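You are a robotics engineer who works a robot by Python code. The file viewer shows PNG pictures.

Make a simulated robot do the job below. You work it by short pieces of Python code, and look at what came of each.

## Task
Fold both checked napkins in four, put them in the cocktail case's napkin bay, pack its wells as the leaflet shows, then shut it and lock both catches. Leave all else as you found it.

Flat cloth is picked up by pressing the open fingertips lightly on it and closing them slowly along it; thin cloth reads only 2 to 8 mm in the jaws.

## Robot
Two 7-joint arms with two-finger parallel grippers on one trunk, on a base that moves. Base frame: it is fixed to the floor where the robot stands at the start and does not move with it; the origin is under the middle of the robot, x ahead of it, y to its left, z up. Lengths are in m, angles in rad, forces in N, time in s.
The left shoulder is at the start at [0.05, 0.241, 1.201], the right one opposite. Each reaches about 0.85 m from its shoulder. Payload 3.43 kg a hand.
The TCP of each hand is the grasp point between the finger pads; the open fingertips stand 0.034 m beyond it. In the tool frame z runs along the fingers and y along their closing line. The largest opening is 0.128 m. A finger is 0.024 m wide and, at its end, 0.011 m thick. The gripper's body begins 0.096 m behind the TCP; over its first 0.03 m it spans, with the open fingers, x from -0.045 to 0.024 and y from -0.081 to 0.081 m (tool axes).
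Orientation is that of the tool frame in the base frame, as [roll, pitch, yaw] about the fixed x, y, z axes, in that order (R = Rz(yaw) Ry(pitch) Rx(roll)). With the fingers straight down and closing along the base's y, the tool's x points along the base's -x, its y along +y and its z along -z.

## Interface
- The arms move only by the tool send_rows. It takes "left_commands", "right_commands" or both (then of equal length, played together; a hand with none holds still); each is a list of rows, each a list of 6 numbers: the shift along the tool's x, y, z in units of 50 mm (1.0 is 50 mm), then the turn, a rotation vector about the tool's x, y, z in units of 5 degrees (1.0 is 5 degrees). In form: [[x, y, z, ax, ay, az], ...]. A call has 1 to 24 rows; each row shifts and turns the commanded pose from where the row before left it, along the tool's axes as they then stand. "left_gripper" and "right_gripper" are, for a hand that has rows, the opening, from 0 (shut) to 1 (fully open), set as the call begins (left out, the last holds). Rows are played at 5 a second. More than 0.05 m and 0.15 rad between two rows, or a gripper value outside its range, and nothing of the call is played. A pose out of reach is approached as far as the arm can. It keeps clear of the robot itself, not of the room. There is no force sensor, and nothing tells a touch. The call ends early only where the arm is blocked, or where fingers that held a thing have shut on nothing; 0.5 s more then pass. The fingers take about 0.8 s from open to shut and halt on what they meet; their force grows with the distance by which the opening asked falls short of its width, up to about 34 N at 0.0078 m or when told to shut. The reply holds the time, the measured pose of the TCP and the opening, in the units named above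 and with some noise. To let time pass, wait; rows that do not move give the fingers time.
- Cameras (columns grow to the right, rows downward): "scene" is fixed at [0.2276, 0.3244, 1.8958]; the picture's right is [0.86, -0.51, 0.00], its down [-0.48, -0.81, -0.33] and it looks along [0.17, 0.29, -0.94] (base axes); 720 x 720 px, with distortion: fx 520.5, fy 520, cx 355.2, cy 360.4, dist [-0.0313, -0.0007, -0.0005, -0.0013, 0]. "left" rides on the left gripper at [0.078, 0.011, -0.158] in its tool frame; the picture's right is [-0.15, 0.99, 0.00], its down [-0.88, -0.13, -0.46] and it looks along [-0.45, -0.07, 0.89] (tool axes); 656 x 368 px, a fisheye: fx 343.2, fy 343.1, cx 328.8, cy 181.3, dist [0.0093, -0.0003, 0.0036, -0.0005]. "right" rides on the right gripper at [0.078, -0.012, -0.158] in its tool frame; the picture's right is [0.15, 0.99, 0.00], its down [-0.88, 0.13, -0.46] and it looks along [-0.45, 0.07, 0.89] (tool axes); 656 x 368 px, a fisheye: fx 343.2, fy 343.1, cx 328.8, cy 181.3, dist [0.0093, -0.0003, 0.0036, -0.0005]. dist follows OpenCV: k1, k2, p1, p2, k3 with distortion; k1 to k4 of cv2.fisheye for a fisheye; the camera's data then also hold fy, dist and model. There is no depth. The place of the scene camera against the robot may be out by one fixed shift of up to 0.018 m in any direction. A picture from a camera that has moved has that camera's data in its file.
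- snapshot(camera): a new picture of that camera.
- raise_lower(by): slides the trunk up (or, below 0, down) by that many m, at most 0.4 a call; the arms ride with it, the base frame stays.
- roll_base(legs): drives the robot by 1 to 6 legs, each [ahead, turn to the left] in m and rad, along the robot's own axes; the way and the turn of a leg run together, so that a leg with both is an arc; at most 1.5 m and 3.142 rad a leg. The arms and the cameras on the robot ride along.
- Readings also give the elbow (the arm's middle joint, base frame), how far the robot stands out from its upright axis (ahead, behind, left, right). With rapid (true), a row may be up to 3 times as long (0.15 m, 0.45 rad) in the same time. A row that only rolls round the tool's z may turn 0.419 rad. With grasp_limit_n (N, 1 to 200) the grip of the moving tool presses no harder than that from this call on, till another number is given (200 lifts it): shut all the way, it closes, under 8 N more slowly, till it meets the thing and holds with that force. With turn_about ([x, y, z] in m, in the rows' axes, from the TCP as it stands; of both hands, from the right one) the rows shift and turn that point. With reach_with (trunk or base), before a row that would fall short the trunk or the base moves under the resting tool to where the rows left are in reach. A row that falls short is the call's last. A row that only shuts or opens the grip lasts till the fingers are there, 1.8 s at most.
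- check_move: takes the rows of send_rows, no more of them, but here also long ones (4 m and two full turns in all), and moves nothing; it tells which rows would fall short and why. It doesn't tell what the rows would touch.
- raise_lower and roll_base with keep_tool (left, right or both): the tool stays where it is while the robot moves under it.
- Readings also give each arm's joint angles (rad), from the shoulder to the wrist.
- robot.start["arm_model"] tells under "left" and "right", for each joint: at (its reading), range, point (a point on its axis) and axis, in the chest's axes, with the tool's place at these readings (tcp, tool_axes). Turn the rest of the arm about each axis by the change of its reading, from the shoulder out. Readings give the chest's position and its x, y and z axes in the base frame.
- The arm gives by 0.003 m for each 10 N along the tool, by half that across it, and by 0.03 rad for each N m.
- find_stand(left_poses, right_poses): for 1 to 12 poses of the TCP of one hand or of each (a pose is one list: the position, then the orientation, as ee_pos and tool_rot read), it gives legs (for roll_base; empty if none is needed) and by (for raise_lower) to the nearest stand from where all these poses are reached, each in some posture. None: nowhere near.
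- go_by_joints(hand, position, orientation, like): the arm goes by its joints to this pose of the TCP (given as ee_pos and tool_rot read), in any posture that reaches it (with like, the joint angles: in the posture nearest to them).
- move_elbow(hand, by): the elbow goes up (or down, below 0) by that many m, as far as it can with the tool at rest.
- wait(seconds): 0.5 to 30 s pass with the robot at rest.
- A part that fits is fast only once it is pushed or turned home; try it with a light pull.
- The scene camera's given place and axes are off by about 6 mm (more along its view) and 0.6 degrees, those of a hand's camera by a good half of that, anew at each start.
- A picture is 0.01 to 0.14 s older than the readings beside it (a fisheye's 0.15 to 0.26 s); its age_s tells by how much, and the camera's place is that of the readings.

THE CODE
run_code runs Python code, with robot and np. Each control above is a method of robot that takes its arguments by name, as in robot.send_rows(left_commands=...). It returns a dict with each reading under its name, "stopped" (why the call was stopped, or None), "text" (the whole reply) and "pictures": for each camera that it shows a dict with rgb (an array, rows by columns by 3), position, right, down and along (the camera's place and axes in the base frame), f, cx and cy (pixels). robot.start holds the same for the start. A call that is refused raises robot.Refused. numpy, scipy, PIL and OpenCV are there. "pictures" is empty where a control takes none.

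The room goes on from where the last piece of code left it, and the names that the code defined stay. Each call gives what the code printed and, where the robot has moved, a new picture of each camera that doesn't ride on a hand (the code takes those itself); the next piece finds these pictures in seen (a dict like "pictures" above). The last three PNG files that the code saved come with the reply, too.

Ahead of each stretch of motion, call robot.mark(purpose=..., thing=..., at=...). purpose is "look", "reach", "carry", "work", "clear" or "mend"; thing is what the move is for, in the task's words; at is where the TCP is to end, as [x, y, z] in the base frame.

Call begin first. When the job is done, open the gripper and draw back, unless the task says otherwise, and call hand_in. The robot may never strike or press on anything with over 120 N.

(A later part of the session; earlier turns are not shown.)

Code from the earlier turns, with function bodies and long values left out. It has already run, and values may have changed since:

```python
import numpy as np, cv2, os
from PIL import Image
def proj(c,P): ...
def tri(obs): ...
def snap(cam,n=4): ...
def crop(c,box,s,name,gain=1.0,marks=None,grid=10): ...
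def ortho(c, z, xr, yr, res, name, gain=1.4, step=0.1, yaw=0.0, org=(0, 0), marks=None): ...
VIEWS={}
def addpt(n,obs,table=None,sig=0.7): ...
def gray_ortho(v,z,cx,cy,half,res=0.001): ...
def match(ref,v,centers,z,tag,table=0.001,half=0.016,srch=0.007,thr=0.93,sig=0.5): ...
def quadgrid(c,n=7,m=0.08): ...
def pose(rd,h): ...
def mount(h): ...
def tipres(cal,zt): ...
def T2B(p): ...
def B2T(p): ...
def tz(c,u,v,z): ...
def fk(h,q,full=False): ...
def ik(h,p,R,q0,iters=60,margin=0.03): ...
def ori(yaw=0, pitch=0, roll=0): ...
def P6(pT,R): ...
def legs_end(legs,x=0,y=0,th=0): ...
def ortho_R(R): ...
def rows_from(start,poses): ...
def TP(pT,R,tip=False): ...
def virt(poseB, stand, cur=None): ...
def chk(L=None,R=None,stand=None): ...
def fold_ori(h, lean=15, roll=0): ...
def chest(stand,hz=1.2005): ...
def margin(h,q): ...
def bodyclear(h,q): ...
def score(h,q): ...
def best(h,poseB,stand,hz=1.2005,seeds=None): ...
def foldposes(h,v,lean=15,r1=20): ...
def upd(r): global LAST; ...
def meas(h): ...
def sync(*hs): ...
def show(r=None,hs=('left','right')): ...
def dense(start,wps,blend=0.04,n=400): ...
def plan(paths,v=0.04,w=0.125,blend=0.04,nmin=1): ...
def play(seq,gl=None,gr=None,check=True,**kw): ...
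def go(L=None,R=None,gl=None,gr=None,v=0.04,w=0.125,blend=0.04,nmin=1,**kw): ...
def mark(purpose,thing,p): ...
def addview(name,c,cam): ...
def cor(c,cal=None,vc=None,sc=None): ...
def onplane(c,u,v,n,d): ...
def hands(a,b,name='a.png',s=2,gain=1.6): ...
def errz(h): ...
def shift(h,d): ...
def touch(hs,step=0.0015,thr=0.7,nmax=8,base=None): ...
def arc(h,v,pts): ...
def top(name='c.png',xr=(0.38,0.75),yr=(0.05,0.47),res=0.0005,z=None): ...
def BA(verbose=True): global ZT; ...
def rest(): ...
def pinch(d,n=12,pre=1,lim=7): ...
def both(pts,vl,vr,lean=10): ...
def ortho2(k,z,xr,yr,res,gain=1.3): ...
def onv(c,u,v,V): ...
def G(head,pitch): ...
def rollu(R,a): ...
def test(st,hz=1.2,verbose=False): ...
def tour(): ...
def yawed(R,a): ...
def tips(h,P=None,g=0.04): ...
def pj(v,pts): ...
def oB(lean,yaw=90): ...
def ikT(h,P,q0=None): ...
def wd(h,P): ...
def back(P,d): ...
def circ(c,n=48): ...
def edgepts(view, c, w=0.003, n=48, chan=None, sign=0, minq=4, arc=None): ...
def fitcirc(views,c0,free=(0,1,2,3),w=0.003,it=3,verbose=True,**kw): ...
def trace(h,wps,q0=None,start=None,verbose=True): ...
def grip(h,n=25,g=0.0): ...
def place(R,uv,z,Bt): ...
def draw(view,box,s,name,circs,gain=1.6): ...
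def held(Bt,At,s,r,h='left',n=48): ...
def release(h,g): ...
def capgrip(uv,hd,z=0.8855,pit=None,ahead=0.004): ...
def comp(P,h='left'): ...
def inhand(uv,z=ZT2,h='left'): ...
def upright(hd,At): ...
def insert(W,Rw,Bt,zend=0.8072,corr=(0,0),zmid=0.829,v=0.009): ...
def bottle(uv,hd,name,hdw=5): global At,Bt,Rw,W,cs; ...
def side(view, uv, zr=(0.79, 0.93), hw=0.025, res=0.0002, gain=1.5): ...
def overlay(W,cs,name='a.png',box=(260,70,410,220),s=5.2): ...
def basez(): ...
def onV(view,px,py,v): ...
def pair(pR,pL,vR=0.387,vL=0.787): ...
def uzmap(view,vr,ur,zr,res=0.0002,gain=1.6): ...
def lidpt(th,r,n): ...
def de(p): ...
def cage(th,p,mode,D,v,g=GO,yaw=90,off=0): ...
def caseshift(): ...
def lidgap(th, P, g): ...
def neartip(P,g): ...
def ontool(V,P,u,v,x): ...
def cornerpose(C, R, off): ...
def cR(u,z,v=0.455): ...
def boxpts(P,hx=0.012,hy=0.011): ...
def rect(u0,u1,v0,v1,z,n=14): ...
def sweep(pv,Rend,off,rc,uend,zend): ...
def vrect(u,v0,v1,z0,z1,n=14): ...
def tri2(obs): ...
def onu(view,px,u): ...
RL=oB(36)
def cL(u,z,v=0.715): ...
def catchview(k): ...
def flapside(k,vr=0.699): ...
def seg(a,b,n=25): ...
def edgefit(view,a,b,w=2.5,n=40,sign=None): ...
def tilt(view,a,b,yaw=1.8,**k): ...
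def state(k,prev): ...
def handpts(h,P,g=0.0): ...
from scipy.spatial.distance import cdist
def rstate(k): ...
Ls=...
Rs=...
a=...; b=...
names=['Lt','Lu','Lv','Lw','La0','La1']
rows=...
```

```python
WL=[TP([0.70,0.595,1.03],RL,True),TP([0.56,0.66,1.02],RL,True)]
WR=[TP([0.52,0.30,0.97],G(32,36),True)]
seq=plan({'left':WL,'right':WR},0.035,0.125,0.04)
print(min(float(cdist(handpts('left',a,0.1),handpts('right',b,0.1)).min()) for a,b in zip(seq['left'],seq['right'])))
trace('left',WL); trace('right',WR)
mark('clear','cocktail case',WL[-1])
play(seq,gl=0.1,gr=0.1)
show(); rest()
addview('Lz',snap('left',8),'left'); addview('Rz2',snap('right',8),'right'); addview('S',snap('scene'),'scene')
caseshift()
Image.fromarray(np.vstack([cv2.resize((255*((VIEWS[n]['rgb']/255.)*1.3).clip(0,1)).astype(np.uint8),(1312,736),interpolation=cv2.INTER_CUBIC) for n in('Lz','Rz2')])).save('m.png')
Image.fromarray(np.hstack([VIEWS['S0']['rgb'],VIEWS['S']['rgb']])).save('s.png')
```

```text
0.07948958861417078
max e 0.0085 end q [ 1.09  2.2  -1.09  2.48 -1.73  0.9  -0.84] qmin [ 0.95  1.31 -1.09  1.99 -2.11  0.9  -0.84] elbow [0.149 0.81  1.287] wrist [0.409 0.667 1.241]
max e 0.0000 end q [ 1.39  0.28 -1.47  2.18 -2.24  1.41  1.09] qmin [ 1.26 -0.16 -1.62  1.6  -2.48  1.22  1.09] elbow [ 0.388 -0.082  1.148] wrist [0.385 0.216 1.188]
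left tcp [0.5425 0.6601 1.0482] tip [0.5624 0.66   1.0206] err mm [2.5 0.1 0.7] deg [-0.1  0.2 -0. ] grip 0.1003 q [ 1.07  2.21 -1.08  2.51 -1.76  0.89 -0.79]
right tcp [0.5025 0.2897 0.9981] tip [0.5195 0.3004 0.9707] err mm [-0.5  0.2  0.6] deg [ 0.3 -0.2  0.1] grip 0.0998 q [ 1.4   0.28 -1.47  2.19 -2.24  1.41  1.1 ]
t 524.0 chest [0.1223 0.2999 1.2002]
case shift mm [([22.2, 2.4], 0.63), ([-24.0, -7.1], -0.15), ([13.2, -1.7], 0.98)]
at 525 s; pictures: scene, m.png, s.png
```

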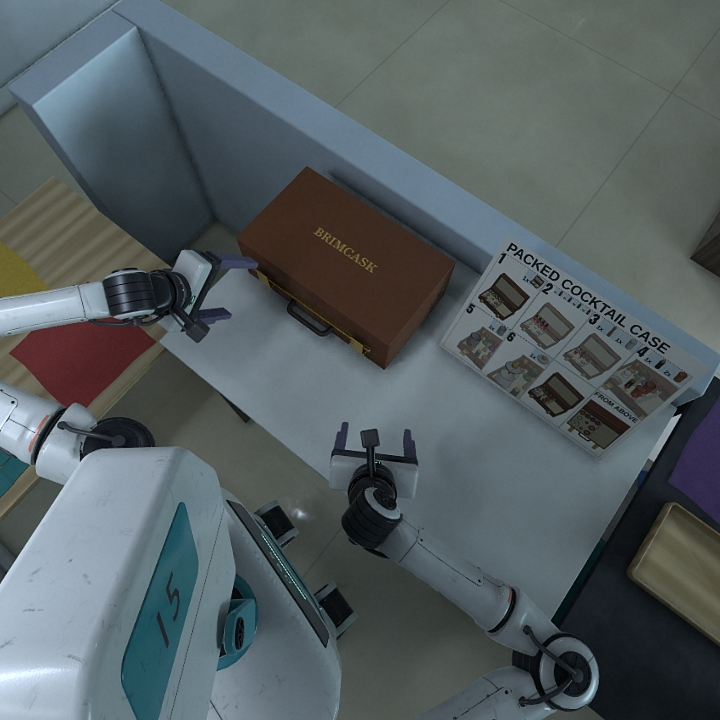

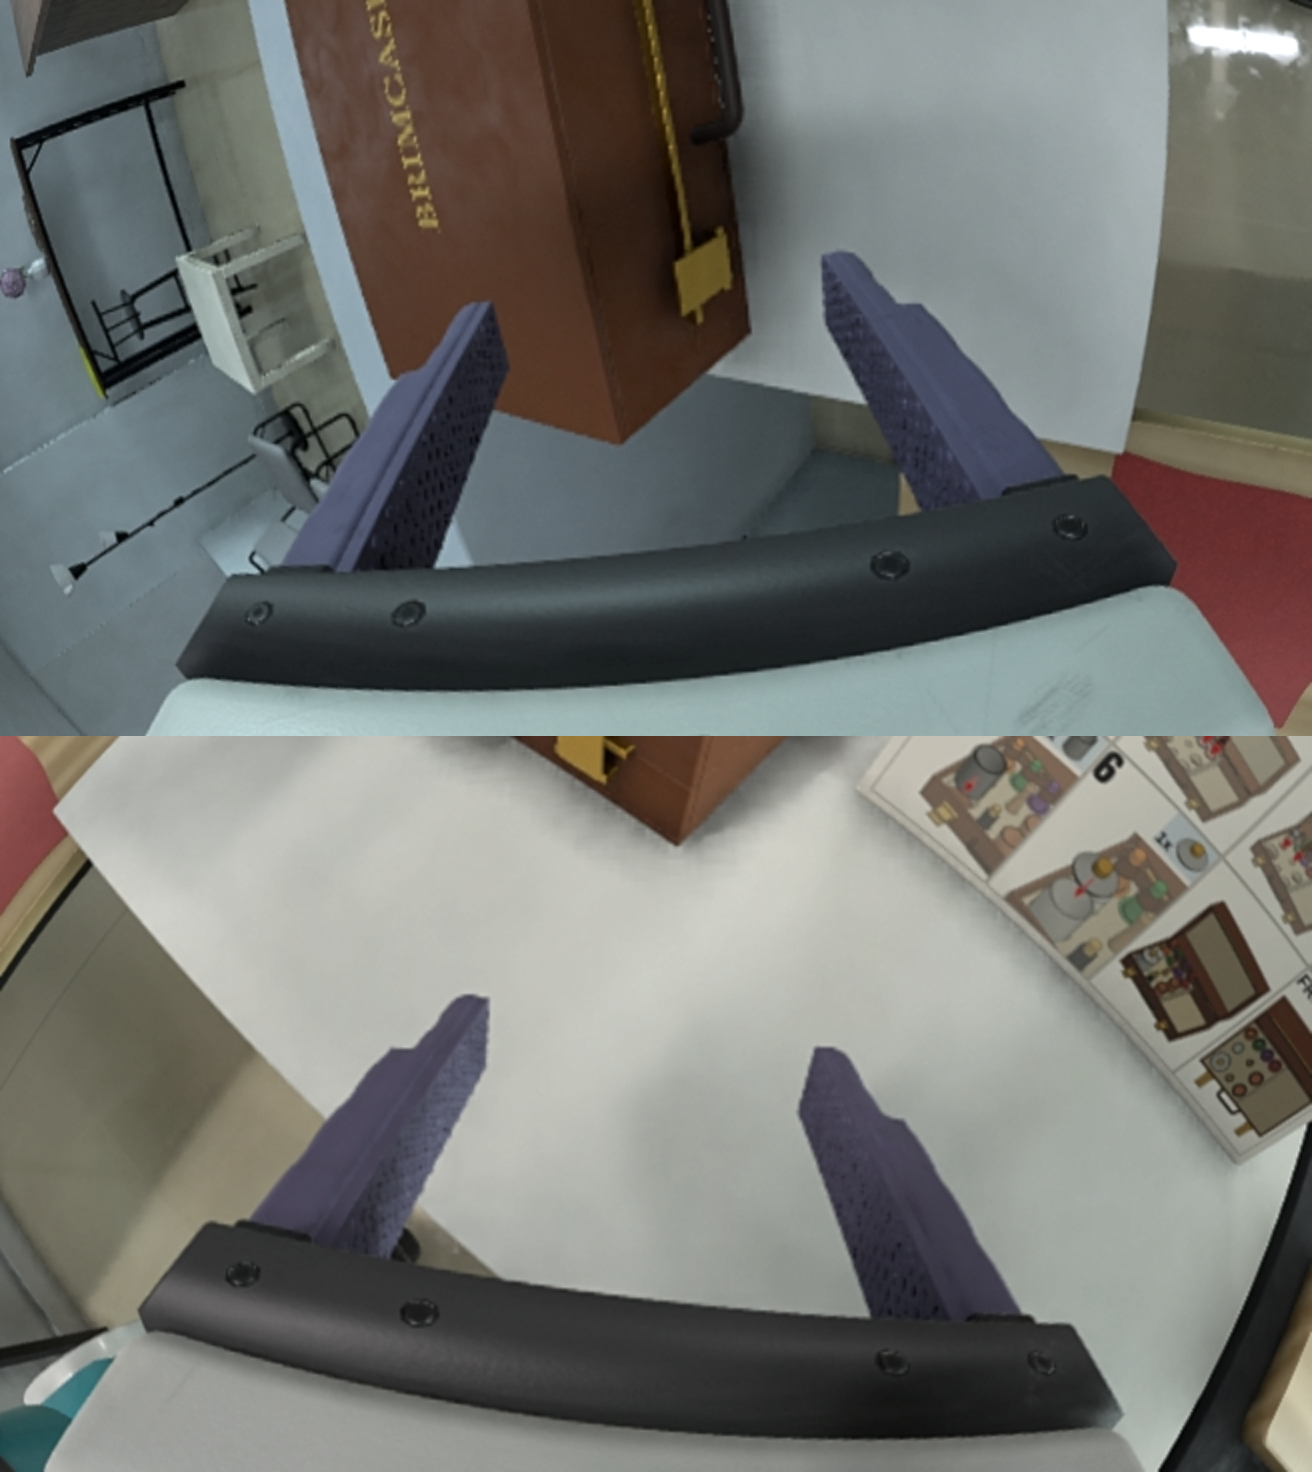

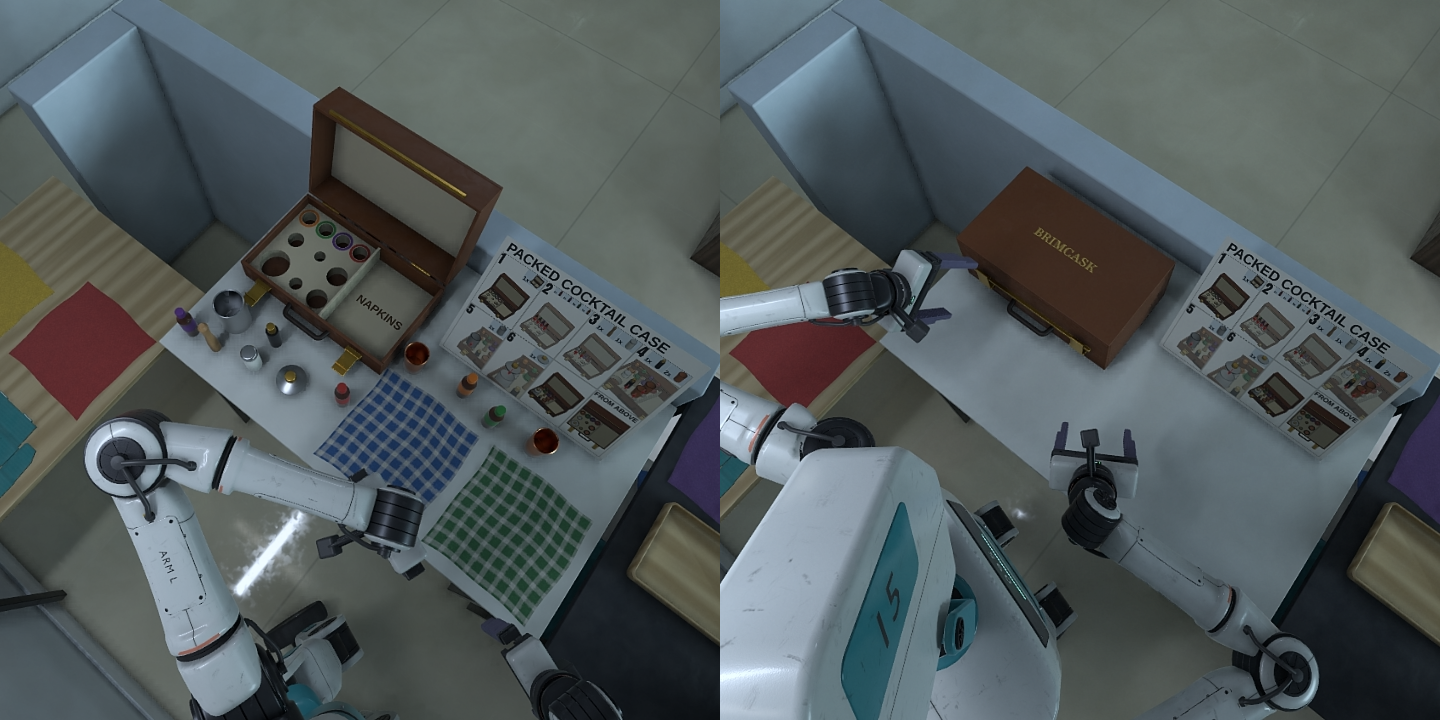

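```python
a=crop(VIEWS['Lz'],(320,100,390,170),10,None,1.6); b=crop(VIEWS['Rz2'],(265,0,335,70),10,None,1.6)
Image.fromarray(np.hstack([a,b])).save('m.png')
print('left flap tilt',tilt('Lz',(346,126),(357,119),yaw=1.0,w=1.8),tilt('Lz',(353,153),(361,147),yaw=1.0,w=1.8))
print('right flap tilt',tilt('Rz2',(302,2),(301,19),yaw=1.0,w=1.8))
```

```text
left flap tilt (1.58, 0.15) (1.02, 0.0)
right flap tilt (2.93, 0.19)
at 525 s; pictures: m.png
```

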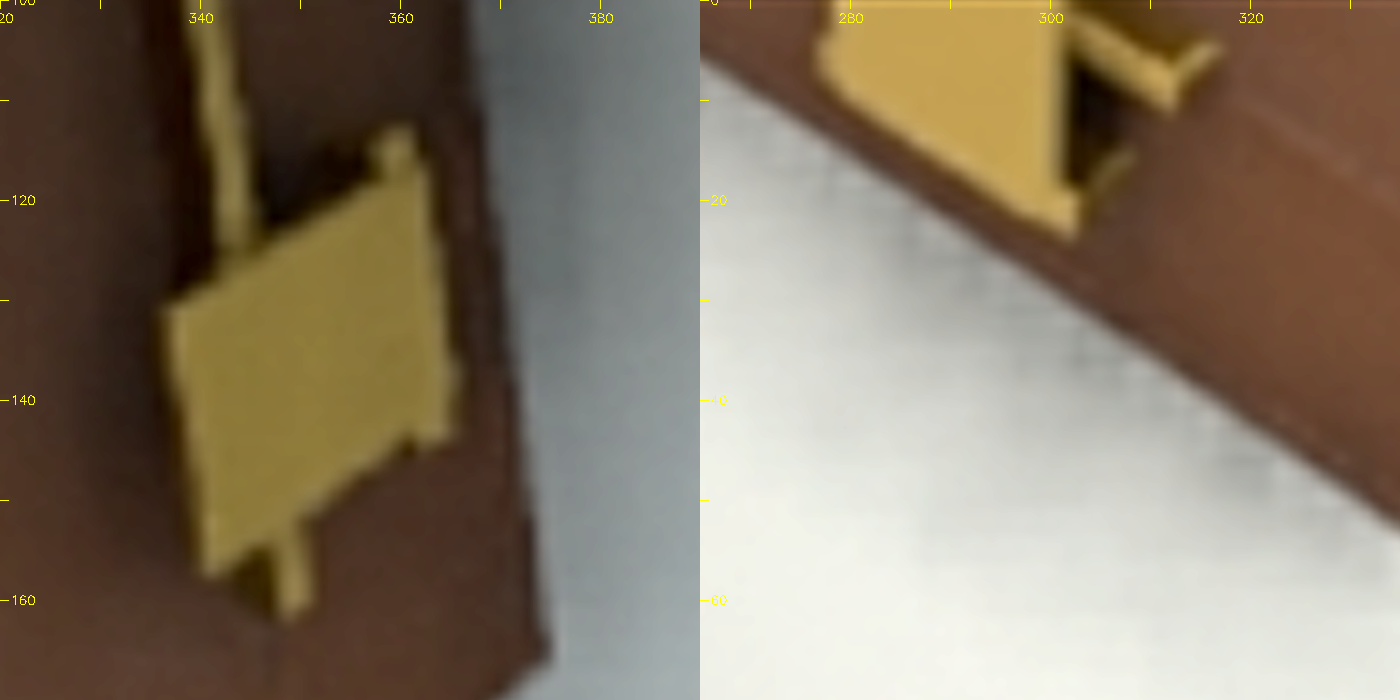

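```python
def gap(view,ftop,fbot,zf=0.888,zb=0.832):
    V=cor(view); a=tz(V,*ftop,zf); b=tz(V,*fbot,zb); return round((b[0]-a[0])*1000,1),a.round(4),b.round(4)
# flap's top outer corner against the hinge block's lower front corner on the same side
print('left  short of home (LcC)',gap('LcC',(297.5,144),(341.5,109.5)))
print('left  just home     (LcE)',gap('LcE',(298,144),(346,109.5)))
print('left  released      (LcF)',gap('LcF',(281.5,133.3),(326.3,105)))
print('left  last          (Lz) ',gap('Lz',(337.5,131.3),(361.3,112.7)))
print('right short of home (Rg2)',gap('Rg2',(368,117.3),(362.7,145.5)))
print('right short of home (Ri) ',gap('Ri',(376,138.3),(368.3,162)))
print('right released      (Rz) ',gap('Rz',(372,93),(364.3,124.5)))
ims=[uzmap(k,(v-0.0001,v+0.0001),(0.635,0.685),(0.82,0.90),res=0.00015,gain=1.6) for k,v in(('Lz',0.6985),('Rz2',0.4395))]
Image.fromarray(np.hstack(ims)).save('m.png')
```

```text
left  short of home (LcC) (np.float64(5.5), array([0.6403, 0.6999, 0.888 ]), array([0.6458, 0.6964, 0.832 ]))
left  just home     (LcE) (np.float64(3.0), array([0.6504, 0.7007, 0.888 ]), array([0.6534, 0.6974, 0.832 ]))
left  released      (LcF) (np.float64(2.0), array([0.6516, 0.7005, 0.888 ]), array([0.6537, 0.6972, 0.832 ]))
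left  last          (Lz)  (np.float64(2.4), array([0.6532, 0.6999, 0.888 ]), array([0.6556, 0.6962, 0.832 ]))
right short of home (Rg2) (np.float64(6.1), array([0.6476, 0.4403, 0.888 ]), array([0.6536, 0.4359, 0.832 ]))
right short of home (Ri)  (np.float64(5.4), array([0.6498, 0.4402, 0.888 ]), array([0.6552, 0.4353, 0.832 ]))
right released      (Rz)  (np.float64(2.2), array([0.6597, 0.4399, 0.888 ]), array([0.6619, 0.4348, 0.832 ]))
at 525 s; pictures: m.png
```

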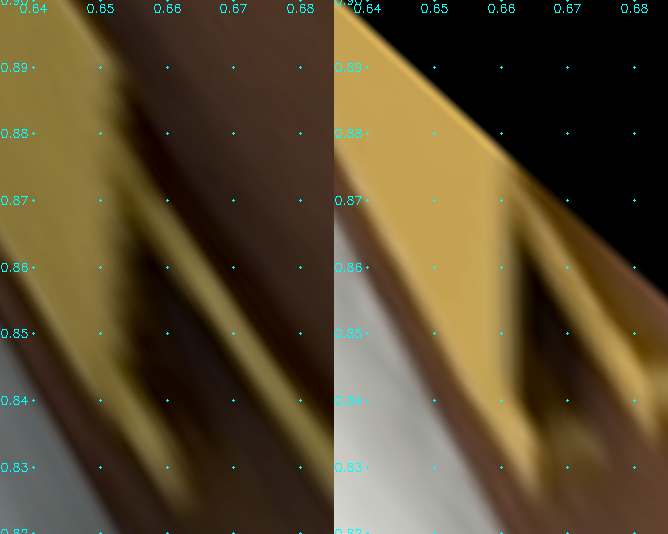

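Request:
hand_in()

```text
Handed in.
```

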